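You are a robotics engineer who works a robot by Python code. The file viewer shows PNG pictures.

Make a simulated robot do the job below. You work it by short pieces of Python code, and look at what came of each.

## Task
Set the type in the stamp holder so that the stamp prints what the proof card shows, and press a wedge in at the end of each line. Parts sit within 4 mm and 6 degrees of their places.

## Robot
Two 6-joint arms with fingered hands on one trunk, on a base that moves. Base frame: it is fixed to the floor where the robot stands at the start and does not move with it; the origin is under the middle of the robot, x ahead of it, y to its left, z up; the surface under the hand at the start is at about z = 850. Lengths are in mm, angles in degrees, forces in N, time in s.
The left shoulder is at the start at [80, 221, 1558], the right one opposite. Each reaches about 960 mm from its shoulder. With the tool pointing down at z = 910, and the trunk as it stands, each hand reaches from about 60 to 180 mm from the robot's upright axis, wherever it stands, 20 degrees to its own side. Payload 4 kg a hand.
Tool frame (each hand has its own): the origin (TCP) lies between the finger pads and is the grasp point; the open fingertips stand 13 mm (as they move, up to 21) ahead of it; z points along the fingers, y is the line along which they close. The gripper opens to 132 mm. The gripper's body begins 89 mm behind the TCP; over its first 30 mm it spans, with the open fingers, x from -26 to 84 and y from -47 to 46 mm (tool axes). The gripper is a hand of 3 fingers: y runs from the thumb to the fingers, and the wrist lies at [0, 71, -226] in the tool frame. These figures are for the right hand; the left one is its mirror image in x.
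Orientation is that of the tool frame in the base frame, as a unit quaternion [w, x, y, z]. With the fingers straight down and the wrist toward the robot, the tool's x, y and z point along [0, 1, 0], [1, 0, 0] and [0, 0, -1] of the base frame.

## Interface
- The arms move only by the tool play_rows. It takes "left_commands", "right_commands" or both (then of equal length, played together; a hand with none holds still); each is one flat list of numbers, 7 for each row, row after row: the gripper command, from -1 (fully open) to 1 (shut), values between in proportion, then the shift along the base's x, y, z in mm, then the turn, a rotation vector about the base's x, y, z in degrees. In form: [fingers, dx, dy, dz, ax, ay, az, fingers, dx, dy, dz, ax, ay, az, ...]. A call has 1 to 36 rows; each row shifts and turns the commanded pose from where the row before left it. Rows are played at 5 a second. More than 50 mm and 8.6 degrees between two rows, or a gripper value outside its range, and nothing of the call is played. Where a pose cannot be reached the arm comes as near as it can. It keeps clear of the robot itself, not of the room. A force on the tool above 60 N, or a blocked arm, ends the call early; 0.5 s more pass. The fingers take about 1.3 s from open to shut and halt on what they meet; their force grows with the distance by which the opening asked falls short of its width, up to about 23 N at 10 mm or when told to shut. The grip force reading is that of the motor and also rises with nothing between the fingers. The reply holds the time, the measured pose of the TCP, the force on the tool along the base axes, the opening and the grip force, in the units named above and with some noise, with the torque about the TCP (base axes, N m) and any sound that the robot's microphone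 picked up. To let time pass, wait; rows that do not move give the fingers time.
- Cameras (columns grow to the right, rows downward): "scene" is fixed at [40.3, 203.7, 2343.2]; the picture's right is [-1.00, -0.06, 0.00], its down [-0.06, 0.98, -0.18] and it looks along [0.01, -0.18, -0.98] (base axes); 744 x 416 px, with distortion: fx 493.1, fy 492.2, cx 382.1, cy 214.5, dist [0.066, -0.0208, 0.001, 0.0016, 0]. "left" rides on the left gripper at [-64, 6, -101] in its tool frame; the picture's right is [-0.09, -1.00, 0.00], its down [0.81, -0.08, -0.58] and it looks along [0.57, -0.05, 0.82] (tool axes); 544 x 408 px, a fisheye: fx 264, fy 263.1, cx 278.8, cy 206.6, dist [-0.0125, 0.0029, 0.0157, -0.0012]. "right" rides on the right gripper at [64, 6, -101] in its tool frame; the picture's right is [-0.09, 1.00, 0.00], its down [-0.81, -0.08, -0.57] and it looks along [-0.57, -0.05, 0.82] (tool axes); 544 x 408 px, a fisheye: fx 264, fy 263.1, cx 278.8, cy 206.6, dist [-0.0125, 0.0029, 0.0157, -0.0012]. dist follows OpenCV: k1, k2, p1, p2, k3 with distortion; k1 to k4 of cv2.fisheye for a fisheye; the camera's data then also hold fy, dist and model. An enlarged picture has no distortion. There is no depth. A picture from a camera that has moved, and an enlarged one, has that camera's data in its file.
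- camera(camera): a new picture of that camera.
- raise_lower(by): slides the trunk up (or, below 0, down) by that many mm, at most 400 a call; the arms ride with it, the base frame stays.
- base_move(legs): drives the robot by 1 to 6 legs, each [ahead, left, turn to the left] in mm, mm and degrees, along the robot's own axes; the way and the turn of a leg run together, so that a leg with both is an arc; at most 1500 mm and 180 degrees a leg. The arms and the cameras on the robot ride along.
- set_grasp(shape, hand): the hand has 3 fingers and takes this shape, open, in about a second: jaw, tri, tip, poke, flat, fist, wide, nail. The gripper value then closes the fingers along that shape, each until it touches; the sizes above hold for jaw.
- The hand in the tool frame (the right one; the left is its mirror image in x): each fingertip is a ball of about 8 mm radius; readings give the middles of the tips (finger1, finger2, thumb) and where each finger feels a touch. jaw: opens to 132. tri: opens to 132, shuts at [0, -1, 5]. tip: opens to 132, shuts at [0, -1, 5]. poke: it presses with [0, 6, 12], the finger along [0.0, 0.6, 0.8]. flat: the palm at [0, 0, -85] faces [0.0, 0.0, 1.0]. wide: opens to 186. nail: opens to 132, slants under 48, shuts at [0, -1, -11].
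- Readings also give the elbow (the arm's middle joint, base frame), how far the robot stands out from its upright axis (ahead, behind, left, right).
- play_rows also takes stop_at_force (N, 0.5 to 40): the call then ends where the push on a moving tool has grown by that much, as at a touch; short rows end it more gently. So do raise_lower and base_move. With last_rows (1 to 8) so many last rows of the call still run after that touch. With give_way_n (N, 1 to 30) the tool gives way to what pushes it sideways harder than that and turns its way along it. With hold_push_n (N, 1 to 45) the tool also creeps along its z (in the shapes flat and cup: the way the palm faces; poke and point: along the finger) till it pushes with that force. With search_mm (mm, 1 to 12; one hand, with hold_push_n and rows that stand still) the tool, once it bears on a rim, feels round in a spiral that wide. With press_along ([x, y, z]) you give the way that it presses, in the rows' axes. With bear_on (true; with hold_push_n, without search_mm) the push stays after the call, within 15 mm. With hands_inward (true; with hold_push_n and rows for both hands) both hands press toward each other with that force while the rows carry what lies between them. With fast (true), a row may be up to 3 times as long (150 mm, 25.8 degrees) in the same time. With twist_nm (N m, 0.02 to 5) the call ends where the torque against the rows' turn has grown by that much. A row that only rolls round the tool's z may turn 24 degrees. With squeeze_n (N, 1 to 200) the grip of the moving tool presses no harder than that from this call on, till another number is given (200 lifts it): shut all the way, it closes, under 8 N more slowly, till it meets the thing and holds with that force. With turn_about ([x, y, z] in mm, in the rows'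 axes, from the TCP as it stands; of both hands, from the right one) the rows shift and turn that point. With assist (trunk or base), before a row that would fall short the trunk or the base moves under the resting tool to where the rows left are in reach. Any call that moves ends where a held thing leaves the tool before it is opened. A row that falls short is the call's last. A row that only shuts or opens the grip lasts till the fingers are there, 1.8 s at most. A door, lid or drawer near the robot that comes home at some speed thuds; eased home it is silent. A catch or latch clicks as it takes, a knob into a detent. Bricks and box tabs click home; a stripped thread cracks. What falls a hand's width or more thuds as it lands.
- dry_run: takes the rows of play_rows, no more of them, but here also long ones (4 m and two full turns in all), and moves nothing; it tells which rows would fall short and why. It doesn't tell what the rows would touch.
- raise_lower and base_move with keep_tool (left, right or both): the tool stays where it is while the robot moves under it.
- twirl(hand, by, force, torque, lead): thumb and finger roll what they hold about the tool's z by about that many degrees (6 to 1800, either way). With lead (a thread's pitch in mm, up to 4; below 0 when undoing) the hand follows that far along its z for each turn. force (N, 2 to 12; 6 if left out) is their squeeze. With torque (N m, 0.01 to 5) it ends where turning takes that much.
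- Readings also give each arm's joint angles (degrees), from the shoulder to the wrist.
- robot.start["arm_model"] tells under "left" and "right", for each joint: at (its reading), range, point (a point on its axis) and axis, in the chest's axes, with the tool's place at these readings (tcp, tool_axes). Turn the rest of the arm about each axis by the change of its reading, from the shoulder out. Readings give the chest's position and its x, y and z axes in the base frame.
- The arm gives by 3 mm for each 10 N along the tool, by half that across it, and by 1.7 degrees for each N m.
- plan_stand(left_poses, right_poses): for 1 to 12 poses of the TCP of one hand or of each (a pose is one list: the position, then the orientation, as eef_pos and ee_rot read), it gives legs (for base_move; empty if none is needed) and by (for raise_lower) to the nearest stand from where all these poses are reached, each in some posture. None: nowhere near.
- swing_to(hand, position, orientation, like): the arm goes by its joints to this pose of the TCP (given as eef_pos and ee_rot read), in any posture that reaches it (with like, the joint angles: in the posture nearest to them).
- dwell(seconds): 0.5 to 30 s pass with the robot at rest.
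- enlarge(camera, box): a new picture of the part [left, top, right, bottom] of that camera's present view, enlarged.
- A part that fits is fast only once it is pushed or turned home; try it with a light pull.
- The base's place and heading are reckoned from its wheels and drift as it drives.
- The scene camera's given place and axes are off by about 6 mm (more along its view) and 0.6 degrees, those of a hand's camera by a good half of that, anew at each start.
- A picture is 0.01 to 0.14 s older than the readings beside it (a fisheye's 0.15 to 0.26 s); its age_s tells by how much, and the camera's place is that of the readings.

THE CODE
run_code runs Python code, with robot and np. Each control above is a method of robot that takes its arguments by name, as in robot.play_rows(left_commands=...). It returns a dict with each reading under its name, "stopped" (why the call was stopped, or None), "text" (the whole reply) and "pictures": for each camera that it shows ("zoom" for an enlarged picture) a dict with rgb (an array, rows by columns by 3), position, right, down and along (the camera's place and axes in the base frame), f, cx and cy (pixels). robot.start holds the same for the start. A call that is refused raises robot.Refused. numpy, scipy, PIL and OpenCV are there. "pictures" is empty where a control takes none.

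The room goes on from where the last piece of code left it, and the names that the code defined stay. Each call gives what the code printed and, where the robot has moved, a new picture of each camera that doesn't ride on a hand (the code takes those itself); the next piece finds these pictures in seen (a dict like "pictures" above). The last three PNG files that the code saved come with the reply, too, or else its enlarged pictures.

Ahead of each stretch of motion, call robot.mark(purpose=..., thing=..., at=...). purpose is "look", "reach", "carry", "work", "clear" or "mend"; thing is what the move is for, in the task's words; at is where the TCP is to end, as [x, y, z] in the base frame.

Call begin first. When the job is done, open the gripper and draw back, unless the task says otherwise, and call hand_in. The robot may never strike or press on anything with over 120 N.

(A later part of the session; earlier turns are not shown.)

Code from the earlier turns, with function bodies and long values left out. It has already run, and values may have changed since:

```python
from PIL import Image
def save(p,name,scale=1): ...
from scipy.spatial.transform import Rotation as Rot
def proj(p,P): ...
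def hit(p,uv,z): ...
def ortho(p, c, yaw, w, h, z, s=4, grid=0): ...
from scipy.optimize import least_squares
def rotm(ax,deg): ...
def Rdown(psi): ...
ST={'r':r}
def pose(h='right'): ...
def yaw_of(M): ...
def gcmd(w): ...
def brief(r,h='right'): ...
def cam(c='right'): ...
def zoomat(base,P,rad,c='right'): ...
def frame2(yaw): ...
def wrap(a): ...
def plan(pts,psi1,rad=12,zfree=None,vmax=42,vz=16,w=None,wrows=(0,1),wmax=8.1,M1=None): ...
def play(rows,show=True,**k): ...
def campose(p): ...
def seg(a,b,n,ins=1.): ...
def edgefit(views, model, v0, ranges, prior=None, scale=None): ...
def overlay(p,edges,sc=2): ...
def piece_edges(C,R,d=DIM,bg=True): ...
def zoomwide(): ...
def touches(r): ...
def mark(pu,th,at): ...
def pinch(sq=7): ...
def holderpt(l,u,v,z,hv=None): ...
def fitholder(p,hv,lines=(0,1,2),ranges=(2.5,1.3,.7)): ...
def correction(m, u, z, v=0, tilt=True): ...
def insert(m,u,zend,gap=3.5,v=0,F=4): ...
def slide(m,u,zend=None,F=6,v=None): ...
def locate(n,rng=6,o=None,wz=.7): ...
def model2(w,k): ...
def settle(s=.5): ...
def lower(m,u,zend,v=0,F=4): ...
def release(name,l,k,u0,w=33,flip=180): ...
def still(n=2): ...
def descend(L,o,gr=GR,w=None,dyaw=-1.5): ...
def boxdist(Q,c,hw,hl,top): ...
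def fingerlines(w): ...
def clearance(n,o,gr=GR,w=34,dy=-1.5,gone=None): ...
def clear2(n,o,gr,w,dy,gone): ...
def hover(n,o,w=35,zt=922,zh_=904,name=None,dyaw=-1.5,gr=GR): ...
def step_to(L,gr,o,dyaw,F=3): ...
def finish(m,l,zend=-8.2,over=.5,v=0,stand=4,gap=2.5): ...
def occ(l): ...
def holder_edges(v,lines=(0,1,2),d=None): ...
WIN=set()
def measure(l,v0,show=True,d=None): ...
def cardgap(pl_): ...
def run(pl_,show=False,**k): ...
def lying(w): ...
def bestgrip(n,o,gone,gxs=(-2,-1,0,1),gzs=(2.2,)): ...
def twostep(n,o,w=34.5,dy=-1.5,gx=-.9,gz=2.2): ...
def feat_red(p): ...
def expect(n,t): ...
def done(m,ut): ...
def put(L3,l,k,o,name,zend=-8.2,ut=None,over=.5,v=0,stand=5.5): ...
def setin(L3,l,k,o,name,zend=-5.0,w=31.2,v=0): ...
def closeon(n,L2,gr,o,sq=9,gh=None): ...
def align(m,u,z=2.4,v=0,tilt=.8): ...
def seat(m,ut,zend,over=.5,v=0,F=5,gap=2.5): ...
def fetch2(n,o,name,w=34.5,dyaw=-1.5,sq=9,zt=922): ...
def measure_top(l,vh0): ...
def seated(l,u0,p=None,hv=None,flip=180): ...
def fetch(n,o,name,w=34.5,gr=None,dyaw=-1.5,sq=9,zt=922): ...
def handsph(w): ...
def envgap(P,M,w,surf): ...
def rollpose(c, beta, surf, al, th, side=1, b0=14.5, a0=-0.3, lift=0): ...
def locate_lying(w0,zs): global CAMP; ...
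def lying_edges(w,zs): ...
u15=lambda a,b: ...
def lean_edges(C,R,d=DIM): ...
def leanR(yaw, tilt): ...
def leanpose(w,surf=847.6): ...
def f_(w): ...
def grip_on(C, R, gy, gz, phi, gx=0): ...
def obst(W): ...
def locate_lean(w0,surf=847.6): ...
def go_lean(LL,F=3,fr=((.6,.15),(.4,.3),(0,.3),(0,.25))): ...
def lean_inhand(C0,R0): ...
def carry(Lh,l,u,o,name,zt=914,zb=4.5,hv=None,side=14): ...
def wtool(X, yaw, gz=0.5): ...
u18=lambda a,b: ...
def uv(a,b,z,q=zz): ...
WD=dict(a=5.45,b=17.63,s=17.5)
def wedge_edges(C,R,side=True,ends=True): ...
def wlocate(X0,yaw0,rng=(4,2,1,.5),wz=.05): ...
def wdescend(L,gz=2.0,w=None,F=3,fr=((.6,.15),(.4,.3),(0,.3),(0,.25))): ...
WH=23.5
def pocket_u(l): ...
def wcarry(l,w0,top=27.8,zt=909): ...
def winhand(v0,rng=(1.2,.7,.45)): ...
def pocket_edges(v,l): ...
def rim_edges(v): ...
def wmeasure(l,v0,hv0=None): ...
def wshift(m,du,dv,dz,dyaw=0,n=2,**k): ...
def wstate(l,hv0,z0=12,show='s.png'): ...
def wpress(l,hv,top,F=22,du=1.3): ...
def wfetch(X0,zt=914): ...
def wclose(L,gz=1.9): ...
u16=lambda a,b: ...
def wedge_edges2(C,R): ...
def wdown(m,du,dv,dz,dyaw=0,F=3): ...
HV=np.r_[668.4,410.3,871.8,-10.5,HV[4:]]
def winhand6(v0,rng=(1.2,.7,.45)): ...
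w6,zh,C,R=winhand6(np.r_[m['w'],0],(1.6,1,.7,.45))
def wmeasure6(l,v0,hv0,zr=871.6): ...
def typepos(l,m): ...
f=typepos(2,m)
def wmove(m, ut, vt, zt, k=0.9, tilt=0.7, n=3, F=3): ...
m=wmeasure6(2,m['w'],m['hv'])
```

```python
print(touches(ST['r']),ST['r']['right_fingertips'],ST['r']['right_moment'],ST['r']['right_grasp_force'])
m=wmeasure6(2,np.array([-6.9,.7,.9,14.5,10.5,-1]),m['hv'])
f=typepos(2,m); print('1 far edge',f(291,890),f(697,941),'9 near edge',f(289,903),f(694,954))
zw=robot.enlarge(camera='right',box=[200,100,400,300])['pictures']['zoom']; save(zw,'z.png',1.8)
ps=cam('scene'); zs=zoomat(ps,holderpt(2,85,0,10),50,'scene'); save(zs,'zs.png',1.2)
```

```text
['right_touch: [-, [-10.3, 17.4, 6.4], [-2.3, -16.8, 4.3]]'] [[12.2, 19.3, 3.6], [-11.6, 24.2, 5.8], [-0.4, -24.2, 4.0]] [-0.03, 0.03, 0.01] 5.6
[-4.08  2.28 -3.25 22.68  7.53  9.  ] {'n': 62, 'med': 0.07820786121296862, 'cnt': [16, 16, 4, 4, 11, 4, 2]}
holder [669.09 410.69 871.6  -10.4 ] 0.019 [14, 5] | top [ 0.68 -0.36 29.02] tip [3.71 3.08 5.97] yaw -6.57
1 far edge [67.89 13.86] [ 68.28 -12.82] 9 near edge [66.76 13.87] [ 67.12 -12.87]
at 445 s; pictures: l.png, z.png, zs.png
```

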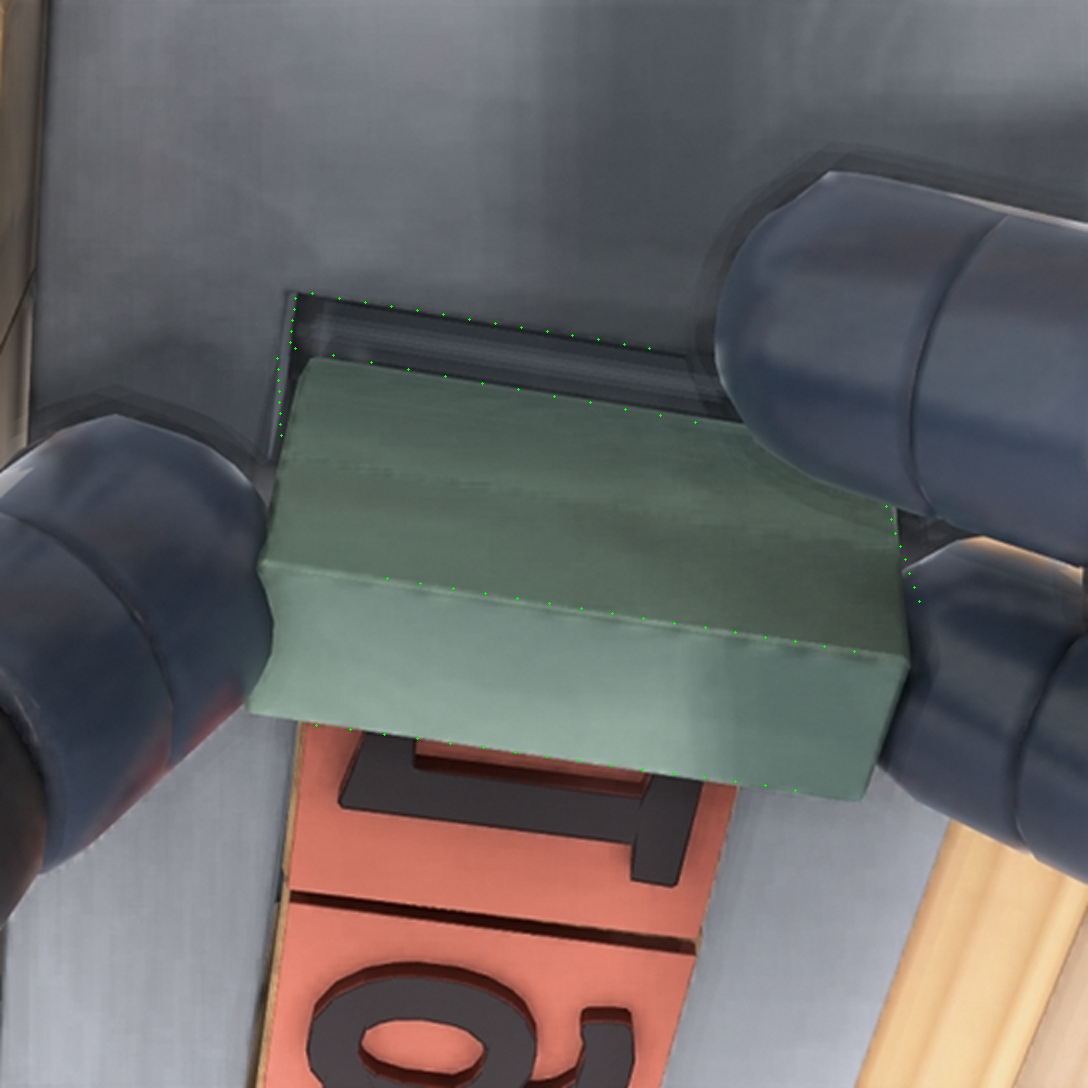

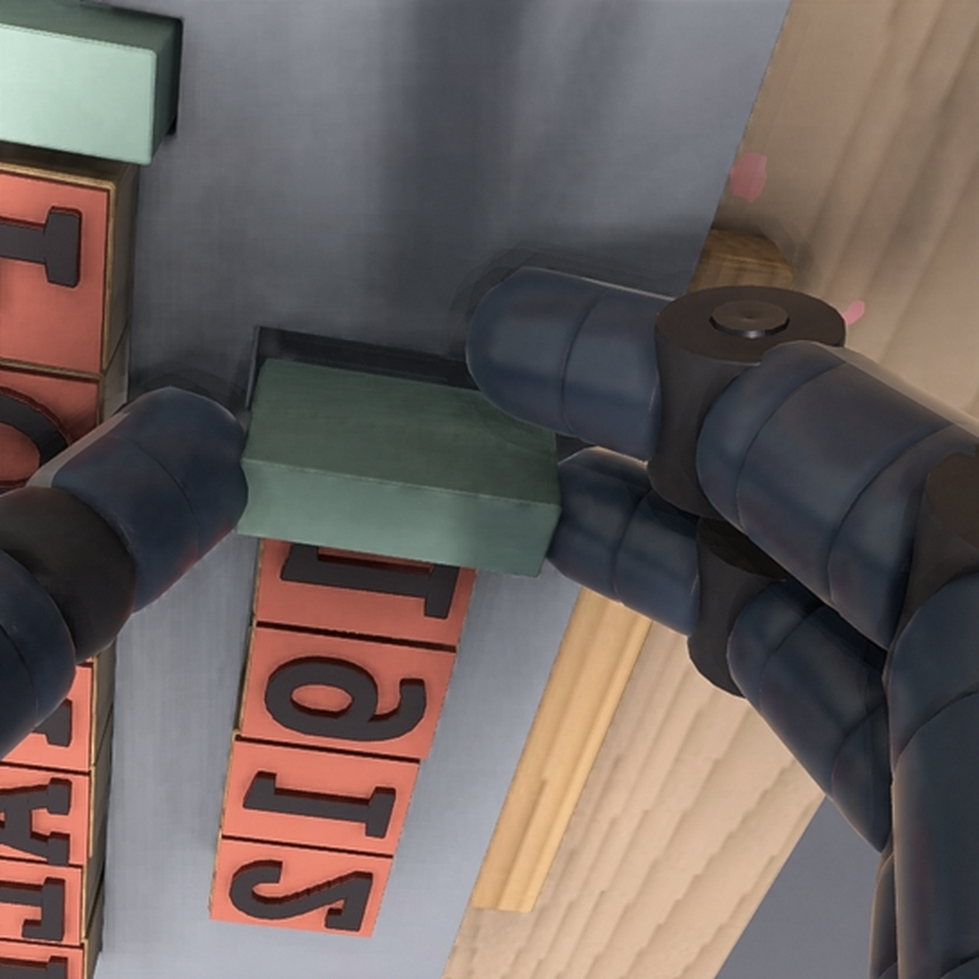

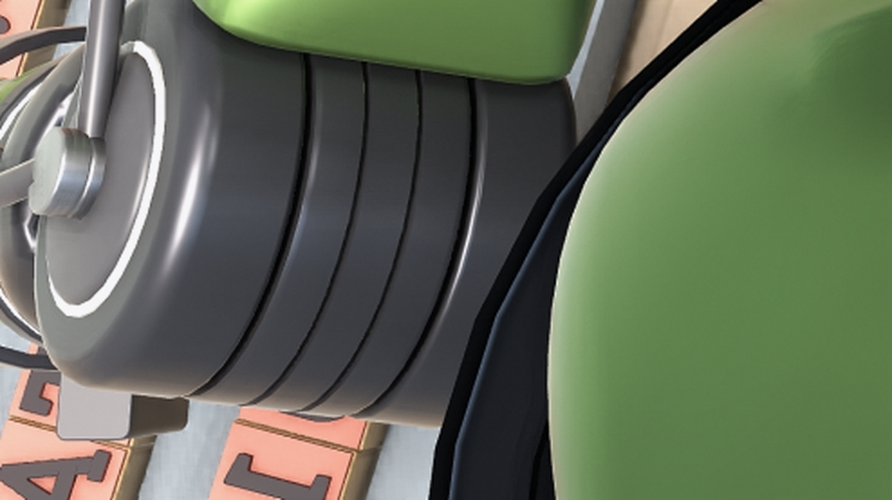

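```python
def wpnp(m,pts,side,w0=(-6.9,.7,.9,14.5,8,0)):
    zh=m['zh']; P,M=campose(zh); a,b=WD['a'],WD['b']; Rw=lambda w:rotm([0,0,1],w[3])@rotm([0,1,0],w[4])@rotm([1,0,0],w[5]); c2=lambda q:(np.array(q,float)+.5)/2-.5
    Q=np.array([[a-.15,-b+.1,.1],[a-.15,b-.1,.1],[-a+.1,b-.1,.1],[-a+.1,-b+.1,.1]])
    def res(w):
        C=P+M@w[:3]; R=M@Rw(w); r_=[(proj(zh,C+Q@R.T)-c2(pts)).ravel()]
        for sg,q in side:
            A_=proj(zh,C+np.array([[a-.1,sg*b,0],[a-.1,sg*b,17]])@R.T); t=(A_[1]-A_[0])/np.linalg.norm(A_[1]-A_[0]); d=c2(q)-A_[0]; r_.append([d[0]*t[1]-d[1]*t[0]])
        return np.concatenate(r_)
    o=least_squares(res,w0); w=o.x; C=P+M@w[:3]; R=M@Rw(w); print(w,o.fun.round(1))
    print('top',m['B']@(C-m['Oc']),'tip',m['B']@(C+R@[0,0,WH]-m['Oc']),'yaw',wrap(yaw_of(R)-180-m['hv'][3]))
    print('corners at full height',[(m['B']@(C+R@[x,y,WH]-m['Oc'])).round(1) for x in (a,-a) for y in (-b,b)])
    print('face at type top',[(m['B']@(C+R@[-a,y,11]-m['Oc'])).round(1) for y in (-14,14)])
    print('shoulder px',(proj(zh,C+np.array([[a,-b,z] for z in (16,17.6,19,21)])@R.T)*2+.5).round(0).tolist())
    return w,C,R
w,C,R=wpnp(m,[(259,563),(910,658),(861,800),(244,709)],[(-1,(297,385)),(1,(897,510))])
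print('pocket corner',m['B']@(hit(m['zh'],(np.array([287,291])+.5)/2-.5,871.6)[0]-m['Oc']))
im=m['zh']['rgb'][130:260,110:240]; im=np.clip((im/255.)**.6*330-40,0,255).astype(np.uint8); Image.fromarray(im).resize((910,910),Image.BICUBIC).save('z.png')
```

```text
[-6.8   0.82  1.15 13.9   6.99 -2.02] [-0.5 -0.5  0.1  0.7  0.4 -0.4  0.6  0.3 -0.1 -0.4]
top [-2.41  0.38 24.69] tip [-0.01 -0.19  1.32] yaw 1.009371986637035
corners at full height [array([ 5.1, 17.5,  1.4]), array([  5.7, -17.7,   2.3]), array([-5.7, 17.3,  0.3]), array([ -5.1, -17.9,   1.2])]
face at type top [array([-7. , 14. , 12.8]), array([ -6.5, -14. ,  13.6])]
shoulder px [[296.0, 388.0], [299.0, 373.0], [302.0, 360.0], [307.0, 341.0]]
pocket corner [ 5.9  19.28  0.  ]
at 445 s; pictures: z.png
```

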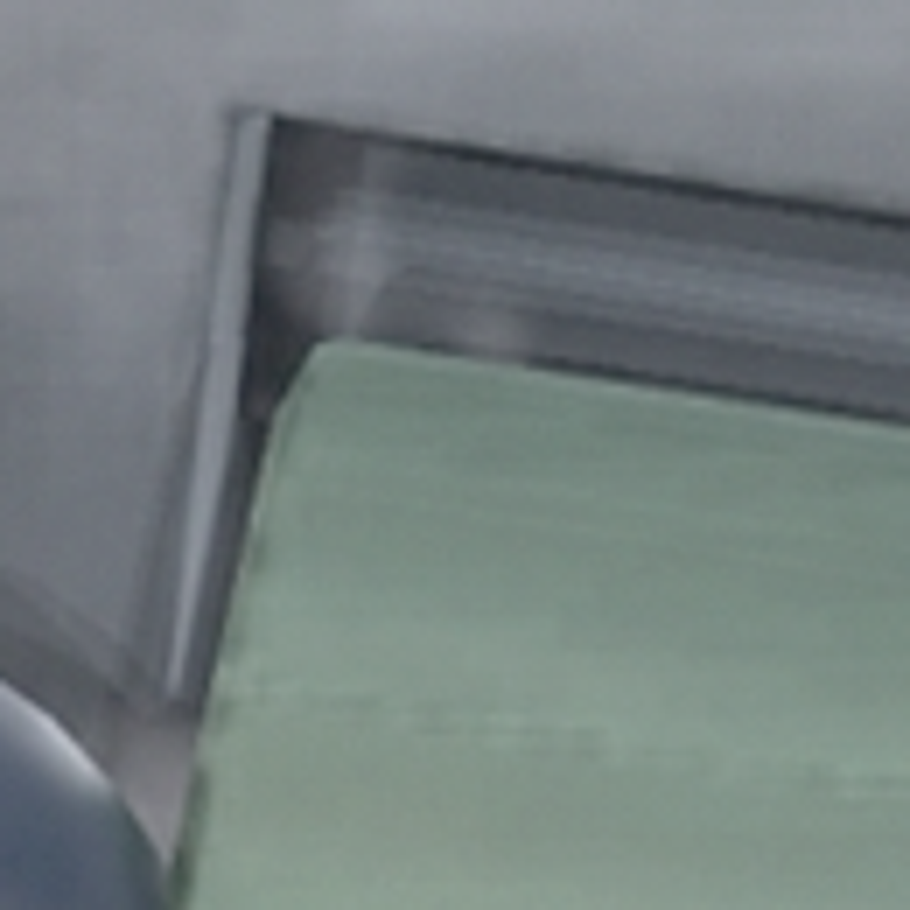

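```python
d=np.array([2.0,.2,.3])@m['B']; r=play([ST['g'],*(d*.6),0,0,0,ST['g'],*(d*.4),0,0,0],show=False); r=settle(); print(r['right_mean force'],r['right_grasp_force'])
def winhand6(v0,rng=(1.,.6,.4)):
    zh=robot.enlarge(camera='right',box=[220,135,340,245])['pictures']['zoom']; P,M=campose(zh); a,b,s_=WD['a'],WD['b'],WD['s']; best=None
    Rw=lambda w:rotm([0,0,1],w[3])@rotm([0,1,0],w[4])@rotm([1,0,0],w[5])
    def model(w,k):
        C=P+M@w[:3]; R=M@Rw(w); ex=[(seg([-a,b,.2],[a,b,.2],8,.8),[0,1,0],'green',1,.03),(seg([-a,-b,.2],[-a+3,-b,.2],4,.5),[0,-1,0],'green',1,.03)]
        return wedge_edges2(C,R)+[(C+Q@R.T,R@np.array(N,float),f,sg,th) for Q,N,f,sg,th in ex]
    for t in (0,2,4,6,8):
        s0=np.array(v0,float); s0[4]=t
        w,info=edgefit([zh],model,s0,rng,prior=lambda w:np.r_[np.full(8,(w[2]-v0[2])*.15),np.full(4,(w[5]-v0[5])*.03),(w[:2]-v0[:2])*.01])
        q=sum(info['cnt'])-100*info['med']
        if best is None or q>best[0]: best=(q,w,info)
    _,w,info=best; print(w,info); return w,zh,P+M@w[:3],M@Rw(w)
m=wmeasure6(2,np.array([-6.7,.85,1.15,14.2,3,-1.2]),m['hv'])
```

```text
[0.29, 0.16, 1.5] 5.7
[-6.58  0.9   1.29 14.42  2.5  -1.54] {'n': 79, 'med': 0.03706571218598082, 'cnt': [16, 16, 6, 8, 12, 6, 1]}
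holder [667.1  409.44 871.6  -10.36] 0.024 [14, 5] | top [-0.16  0.45 23.85] tip [ 0.43 -0.    0.36] yaw 0.62
at 446 s; pictures: scene, l.png
```

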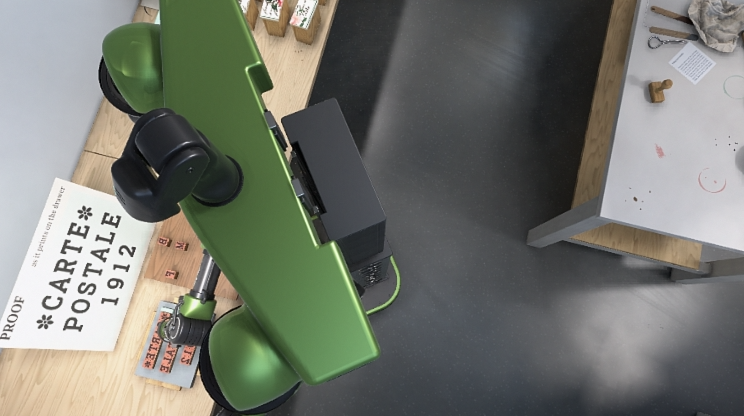

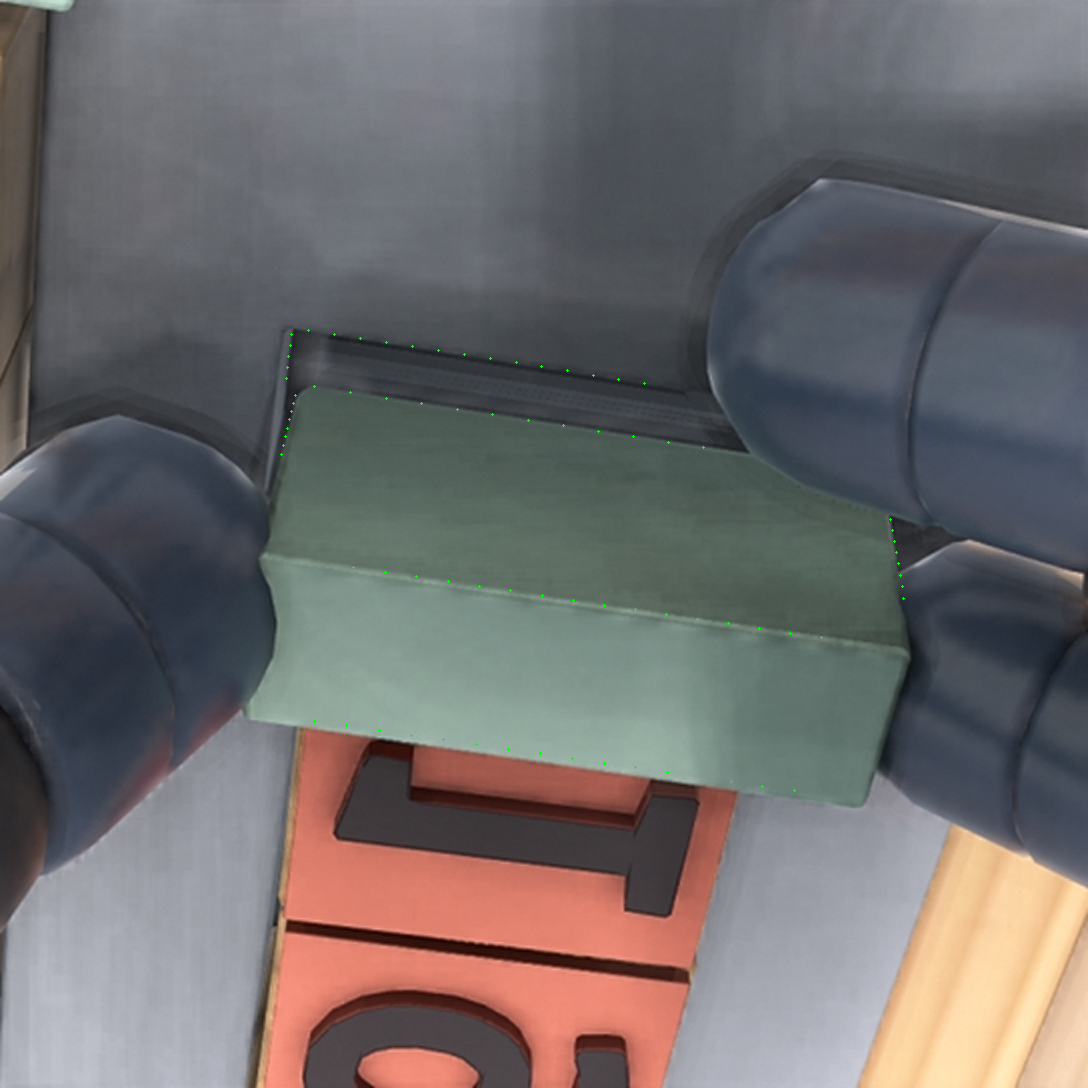

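```python
mark('mend','wedge',pose()[0]+np.array([0,.8,-1])@m['B'])
g=ST['g']; r=play([g,0,0,1.3,0,0,0,g,*(np.array([0,.8,.2])@m['B']),0,0,0],show=False); r=settle(); print(r['right_mean force'],r['right_grasp_force'])
m=wmeasure6(2,m['w'],m['hv'])
```

```text
[0.09, -0.4, 0.24] 5.4
[-6.37  0.68  1.24 12.95  6.96 -3.01] {'n': 74, 'med': 0.04160690024562698, 'cnt': [16, 16, 5, 6, 12, 4, 1]}
holder [668.2  410.23 871.6  -10.37] 0.016 [14, 5] | top [ 0.74  0.99 26.86] tip [3.22 0.09 3.51] yaw 1.83
at 448 s; pictures: scene, l.png
```

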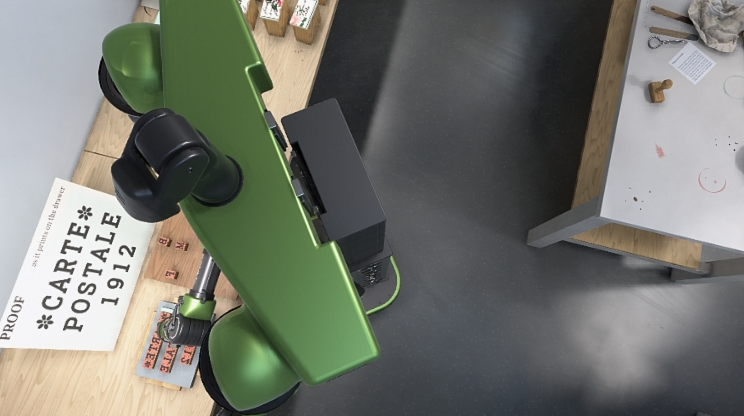

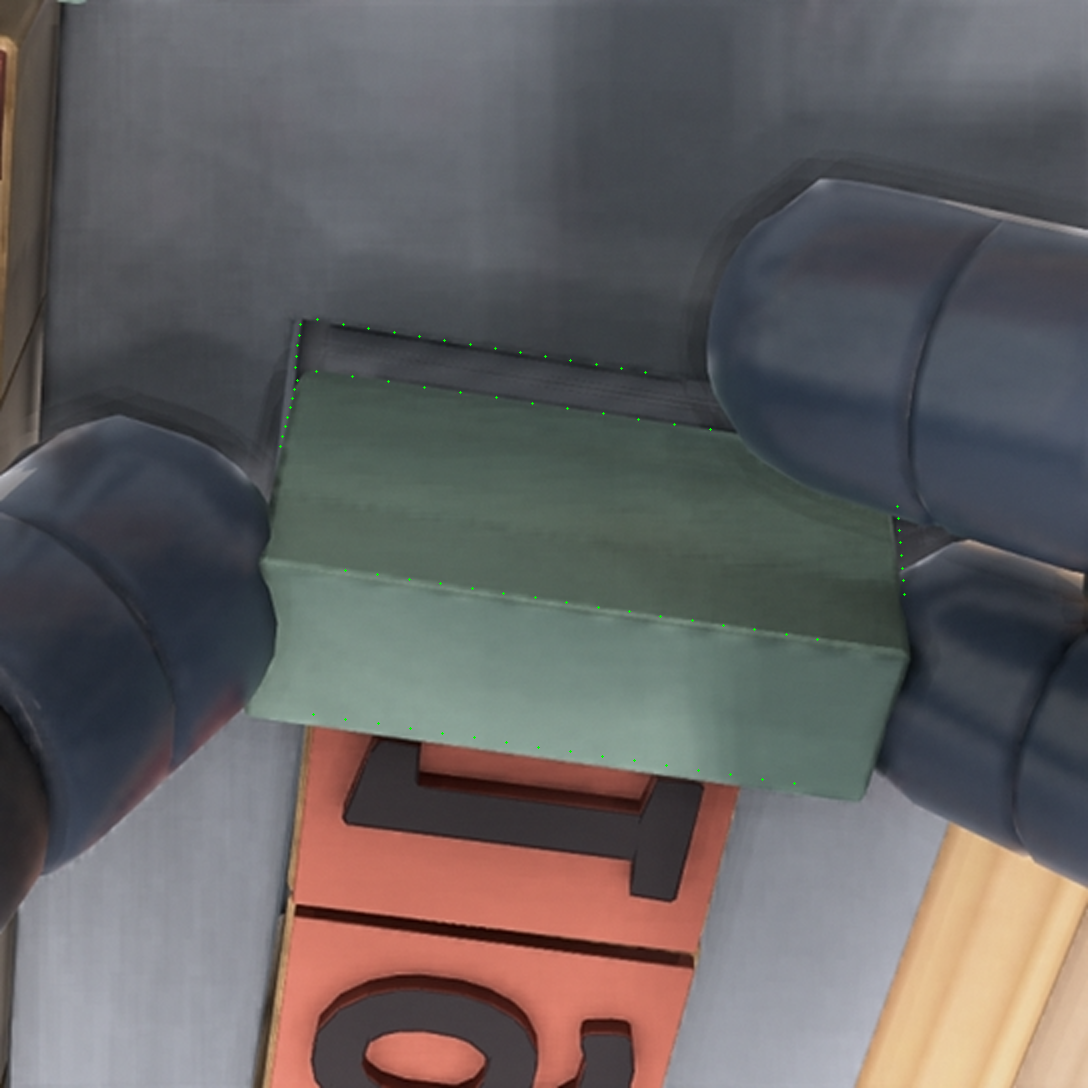

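```python
w,C,R=wpnp(m,[(260,561),(910,655),(861,800),(244,712)],[(-1,(297,380)),(1,(894,518))])
print('pocket corner',m['B']@(hit(m['zh'],(np.array([294,319])+.5)/2-.5,871.6)[0]-m['Oc']))
im=m['zh']['rgb'][140:300,100:260]; im=np.clip((im/255.)**.6*330-40,0,255).astype(np.uint8); a_=np.array(Image.fromarray(im).resize((640,640),Image.BICUBIC))
im=m['zh']['rgb'][245:405,340:500]; im=np.clip((im/255.)**.6*330-40,0,255).astype(np.uint8); b_=np.array(Image.fromarray(im).resize((640,640),Image.BICUBIC)); Image.fromarray(np.hstack([a_,b_])).save('z.png')
P,M=pose(); print(M[:,2],yaw_of(M))
```

```text
[-6.79  0.85  1.2  14.15  5.2  -1.47] [-0.4 -0.3  0.1  0.4  0.3 -0.2  0.4  0.  -0.  -0.4]
top [ 0.38  0.72 26.9 ] tip [2.11 0.38 3.47] yaw 0.8371159557608223
corners at full height [array([ 7.3, 18.1,  3.6]), array([  7.8, -17.2,   4.1]), array([-3.6, 17.9,  2.8]), array([ -3.1, -17.3,   3.3])]
face at type top [array([-4.5, 14.5, 15.3]), array([ -4. , -13.5,  15.8])]
shoulder px [[294.0, 394.0], [297.0, 379.0], [300.0, 366.0], [304.0, 348.0]]
pocket corner [ 5.77 19.15  0.  ]
[ 0.01  0.02 -1.  ] -175.38558301757618
at 448 s; pictures: z.png
```

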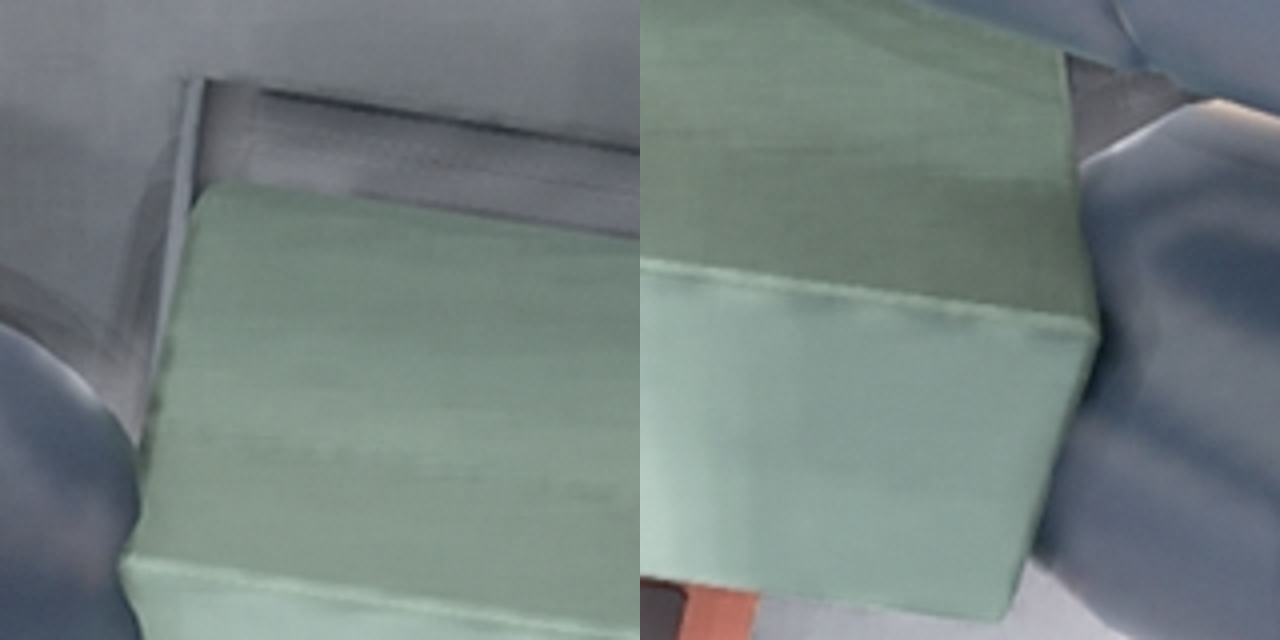

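```python
m.update(w=w,C=C,R=R,foot=m['B']@(C+R@[0,0,WH]-m['Oc']))
wmove(m,0,.5,2.6,k=.85,tilt=.95,n=2); m=wmeasure6(2,w,m['hv']); print(ST['r']['right_mean force'])
```

```text
move [-0.31  0.11 -1.08] [ 3.79 -1.53 -0.83] None [0.3, -0.4, 1.1] 5.4
[-6.48  1.06  1.19 14.68  7.11 -0.51] {'n': 77, 'med': 0.028881658159616366, 'cnt': [16, 16, 6, 8, 12, 2, 3]}
holder [668.45 411.34 871.6  -10.41] 0.018 [14, 5] | top [ 1.14  0.87 26.85] tip [1.93 1.2  3.37] yaw -0.51
[0.21, 0.01, 0.26]
at 449 s; pictures: scene, l.png
```

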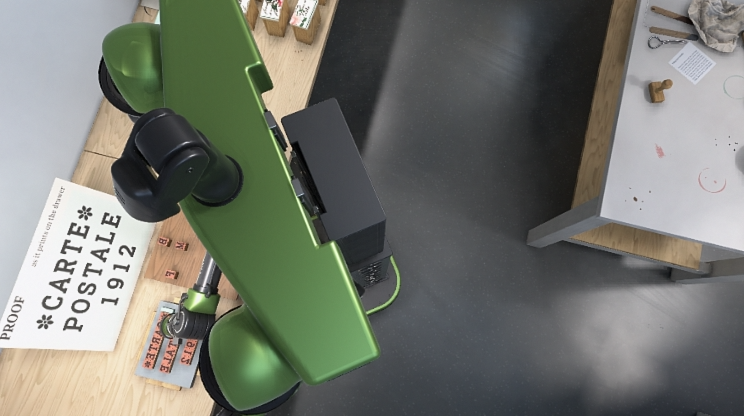

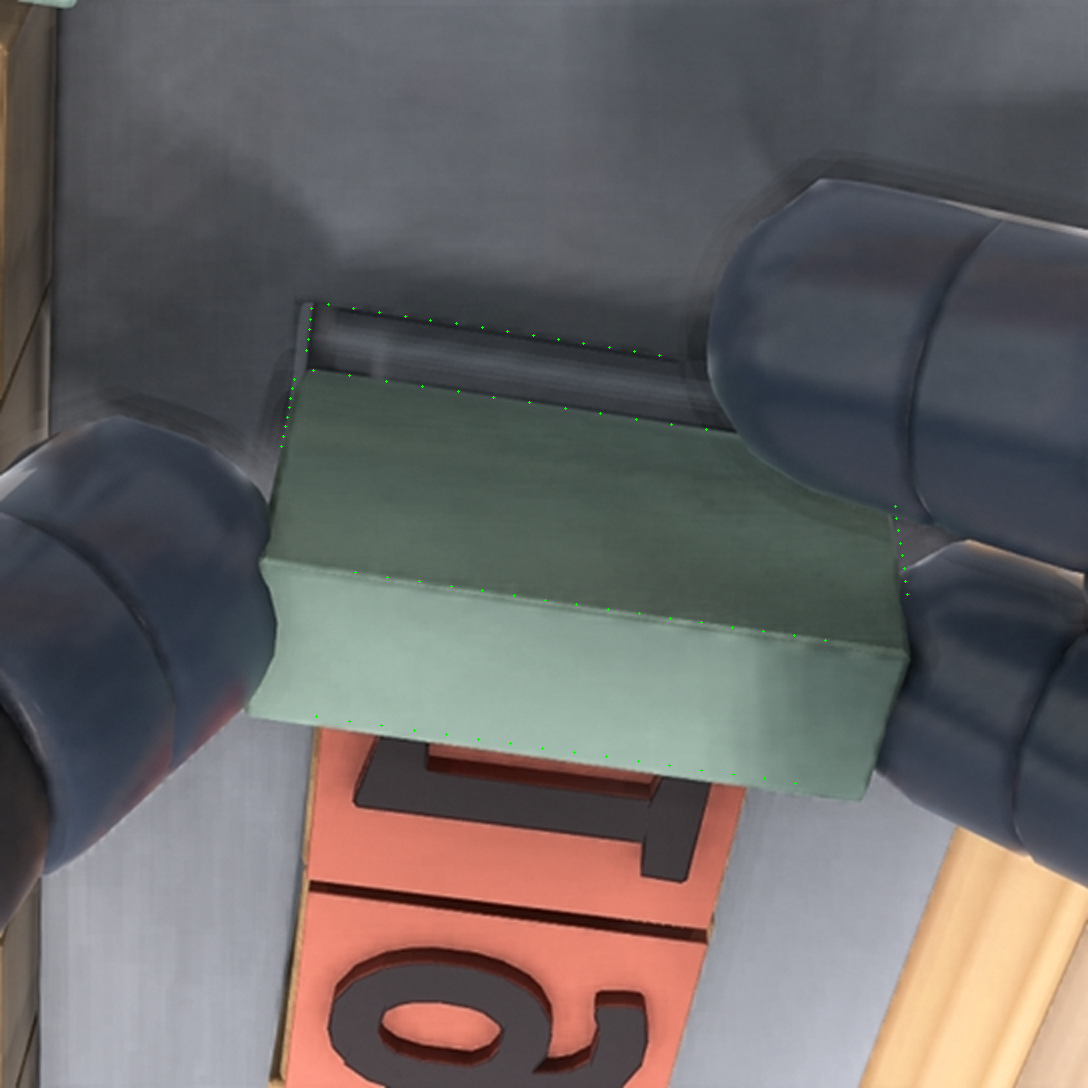

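```python
WP=w.copy(); mark('carry','wedge',pose()[0]+np.array([-.9,-.3,-5.3])@m['B'])
wdown(m,-.9,-.3,-5.3,0,F=2.5)
def wfixed(l,w,hv0,zr=871.6):
    zh=robot.enlarge(camera='right',box=[220,135,340,245])['pictures']['zoom']; P,M=campose(zh); F_=lambda h_:np.r_[h_[:2],zr,h_[2]]
    C=P+M@w[:3]; R=M@rotm([0,0,1],w[3])@rotm([0,1,0],w[4])@rotm([1,0,0],w[5])
    h_,i2=edgefit([zh],lambda h_,k:pocket_edges(F_(h_),l),np.r_[hv0[:2],hv0[3]],(2.5,1.3,.7),prior=lambda h_:np.r_[(h_[:2]-hv0[:2])*.01,np.full(4,(h_[2]+10.45)*.2)]); hv=np.r_[F_(h_),HV[4:]]
    Bm=np.vstack([frame2(hv[3]),[0,0,1]]); Oc=holderpt(l,pocket_u(l),0,0,hv); top=Bm@(C-Oc); foot=Bm@(C+R@[0,0,WH]-Oc); dy=wrap(yaw_of(R)-180-hv[3])
    print('holder',hv[:4],i2['cnt'],'| top',top,'tip',foot,'yaw',round(dy,2)); Image.fromarray(overlay(zh,pocket_edges(hv,l)+wedge_edges2(C,R),2)).save('l.png')
    return dict(w=w,hv=hv,top=top,foot=foot,dy=dy,C=C,R=R,P=P,M=M,B=Bm,Oc=Oc,zh=zh)
m=wfixed(2,WP,m['hv']); print(ST['r']['right_mean force'],touches(ST['r']))
```

```text
down None [0.3, -0.4, 0.4] 5.8 ['right_touch: [-, [-9.7, 18.0, 5.8], [-2.0, -16.4, 4.3]]']
holder [669.88 410.57 871.6  -10.47] [14, 5] | top [-0.29  1.08 20.83] tip [-0.21  1.07 -2.67] yaw 0.14
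[-0.44, -0.48, 0.58] ['right_touch: [-, [-9.8, 17.8, 5.4], [-1.9, -15.9, 3.9]]']
at 451 s; pictures: scene, l.png
```

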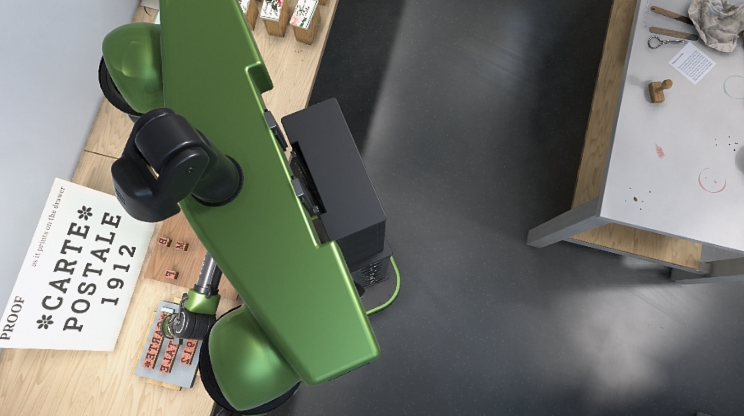

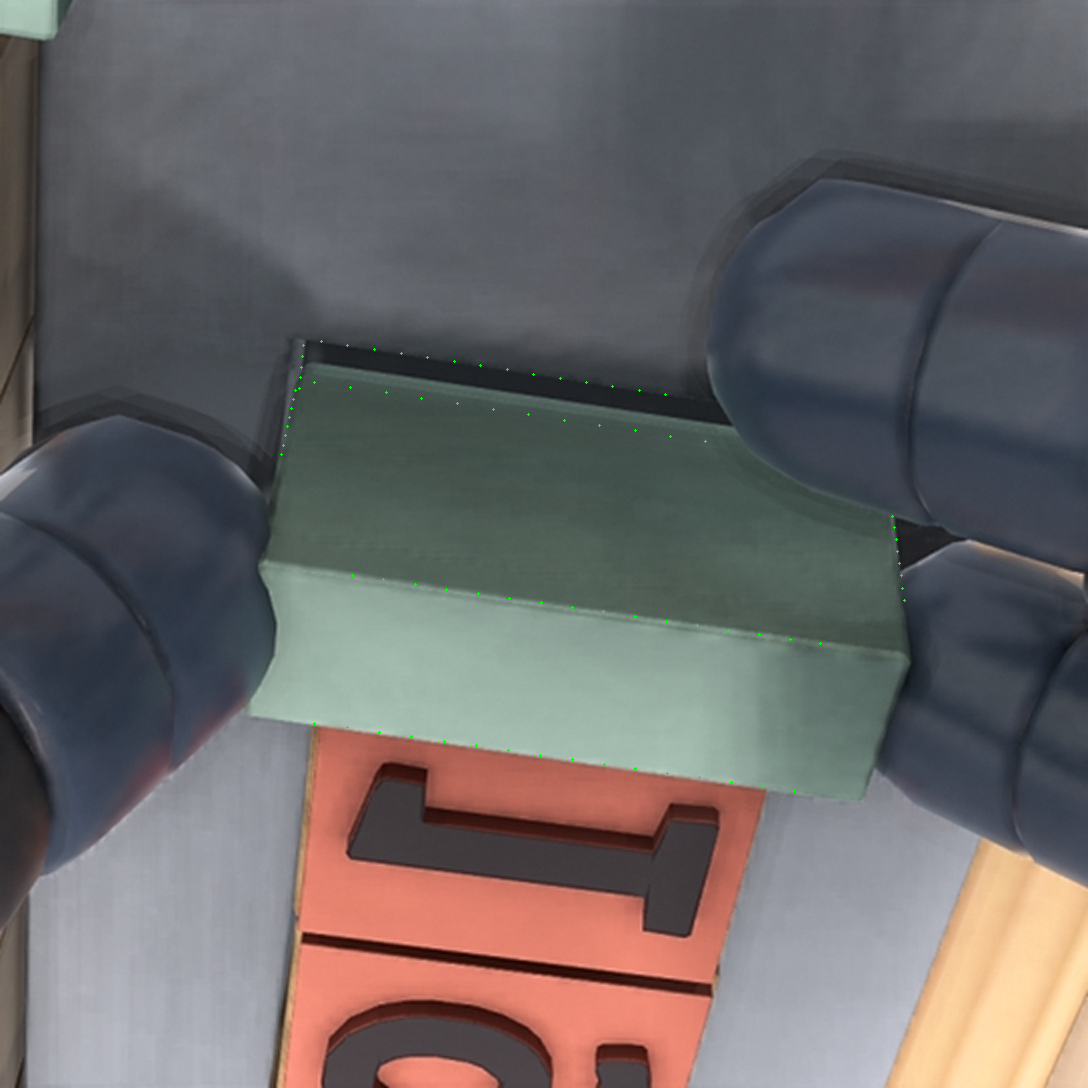

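```python
mark('clear','wedge',pose()[0]+[0,0,10]); g=gcmd(36.5)
r=play([g,*(np.array([0,-.5,0])@m['B']),0,0,0, g,*(np.array([0,-.7,1.2])@m['B']),0,0,0, g,0,0,2.5,0,0,0],show=False); print(touches(r),r['right_contact_force'],r['right_grip_width']); settle()
ws,hv,zh=wstate(2,m['hv'],13)
```

```text
['right_touch: [-, -, [5.2, -35.9, 8.0]]'] [-1.1, 1.2, -0.9] 36.2
wedge u,v,top,yaw [ 1.5   0.08 14.64 -0.25] 0.053 [16, 16, 8, 8] holder [669.25 411.23 871.15 -10.25]
at 453 s; pictures: scene, s.png
```

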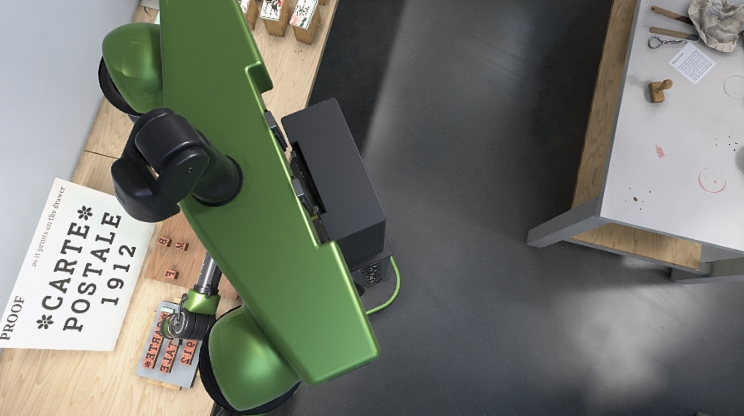

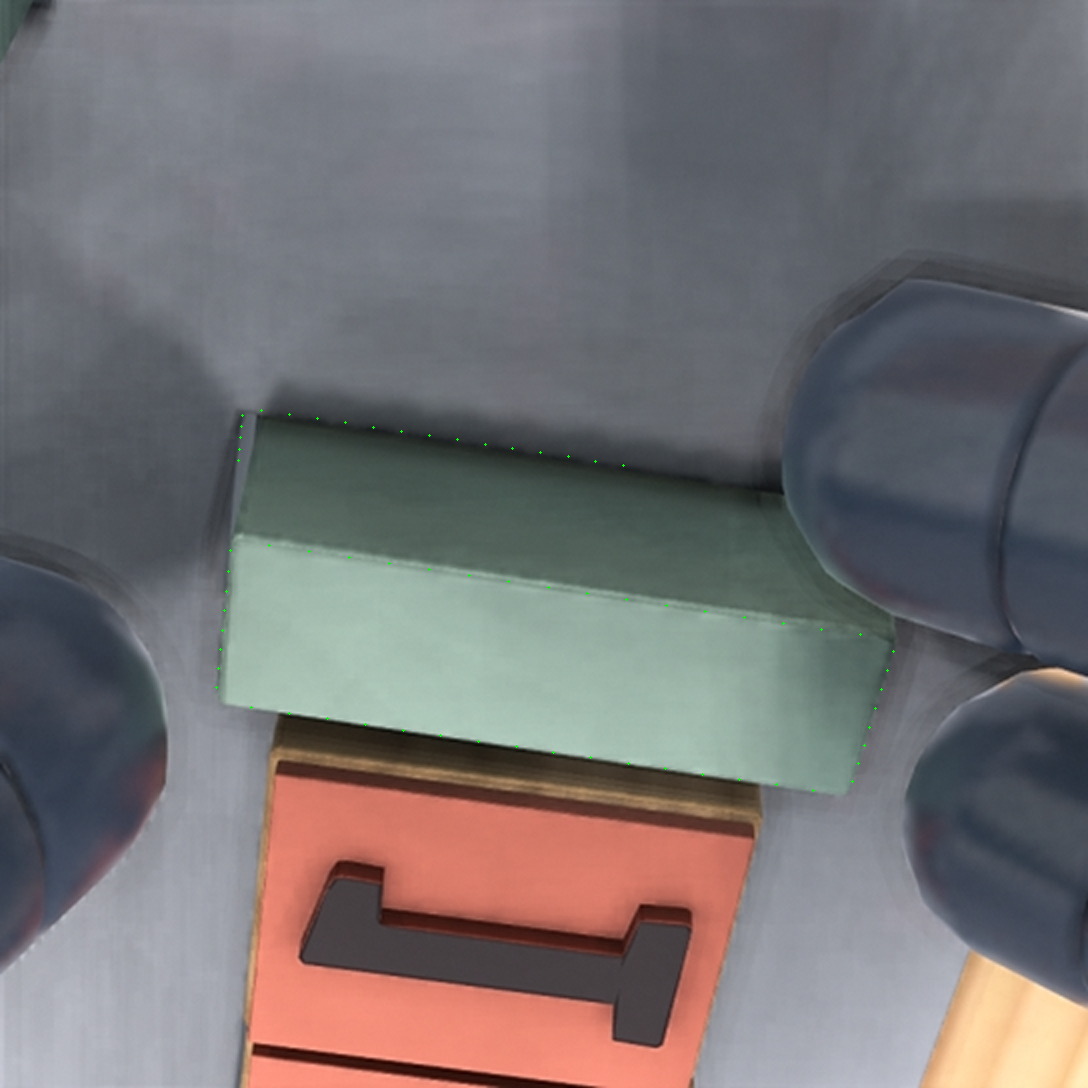

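```python
P,M=pose(); Mg=Rdown(183.8); X=holderpt(2,97+1.6,0,12.6,np.r_[hv[:2],871.6,hv[3:]]); Pc=X-Mg@[-13.1,7.0,16.3]; d=Pc+[0,0,4.5]-P; rv=np.degrees(Rot.from_matrix(Mg@M.T).as_rotvec()); print(d,rv)
mark('work','wedge',Pc-[0,0,3]); g0=ST['g']; gs=gcmd(2)
rows=[g0,0,0,d[2]*.6,*(rv*.1), gcmd(28),d[0]*.2,d[1]*.2,d[2]*.4+1,*(rv*.3), gcmd(14),d[0]*.45,d[1]*.45,0,*(rv*.35), gs,d[0]*.35,d[1]*.35,0,*(rv*.25), gs,0,0,-1,0,0,0]
r=play(rows); print(touches(r),Pc)
r=play([gs,0,0,-1.6,0,0,0]*13,stop_at_force=18); print(touches(r))
```

```text
[ 6.85 -8.72  7.6 ] [-4.86  2.35  0.07]
t 454.9 stop None pos [557.4, 285.8, 906.1] yaw -176.1 zax [-0.001, -0.001, -1.0] F [-0.1, 0.1, 0.4] w 4.3 gf 0.1 q [-50.5, 4.5, 0.0, 82.5, -39.1, -77.1, -100.8] tips [[12.0, 8.7, 4.8], [-12.7, 10.5, 4.7], [-0.2, -12.0, 4.0]]
[] [558.05 285.38 900.5 ]
t 457.4 stop stopped in row 10 (right hand): the force on the tool changed by as much as was asked; the commanded pose now lies on the row's line, as far along as the tool got pos [557.1, 287.1, 899.3] yaw -176.1 zax [-0.001, 0.001, -1.0] F [-1.2, -1.0, 1.6] w 0.1 gf 6.8 q [-50.3, 4.8, 0.0, 81.2, -39.3, -76.1, -100.2] tips [[11.7, 2.8, 4.7], [-12.7, 3.3, 3.4], [-0.3, -4.0, 3.5]]
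['heard: snap']
at 457 s; pictures: scene
```

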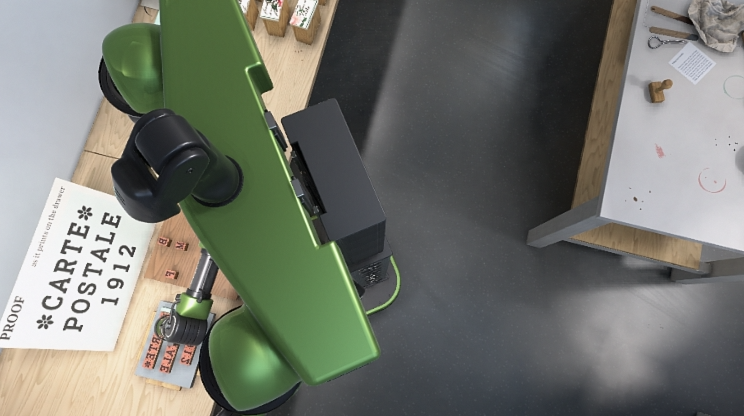

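```python
WIN.add(2); P,M=pose(); Pe=np.array([490,120,1020.]); mark('clear','stamp holder',Pe)
pl_=plan([[P[0],P[1],950],Pe],180,rad=[(25,50)],w=132,wrows=(.25,.95),vz=22); print(pl_['Ps'].round(0).tolist(),pl_['qs'][-1])
r=run(pl_); print(r['stopped'],touches(r)); settle(1.0); brief(ST['r'])
ps=cam('scene'); zs=zoomat(ps,holderpt(1,85,0,10),125,'scene'); im=ortho(zs,holderpt(1,85,0,14)[:2],-10.5,250,190,886,s=4); Image.fromarray(np.hstack([im,im[:,::-1]])).resize((1600,608)).save('z.png')
p=cam(); zq=zoomat(p,holderpt(1,100,0,10),105); save(zq,'zq.png',1.8)
zc=robot.enlarge(camera='scene',box=[0,150,260,410])['pictures']['zoom']; Image.fromarray(zc['rgb']).rotate(-75,expand=True,resample=Image.BICUBIC).save('zc.png')
```

```text
[[557.0, 287.0, 908.0], [557.0, 287.0, 928.0], [553.0, 276.0, 949.0], [543.0, 252.0, 965.0], [531.0, 221.0, 978.0], [519.0, 191.0, 990.0], [506.0, 161.0, 1003.0], [495.0, 131.0, 1015.0], [490.0, 120.0, 1020.0]] [ -57.09  -21.7   126.54  -40.38  -97.44 -104.11]
None []
t 460.9 stop None pos [490.5, 116.7, 1020.3] yaw -179.9 zax [-0.003, -0.0, -1.0] F [-0.5, 0.6, 0.7] w 131.2 gf 0.0 q [-57.7, -22.0, 0.0, 126.7, -40.1, -97.7, -103.6] tips [[11.9, 73.5, 4.1], [-11.4, 73.8, 4.8], [-0.3, -75.0, 4.5]]
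at 461 s; pictures: scene, z.png, zq.png, zc.png
```

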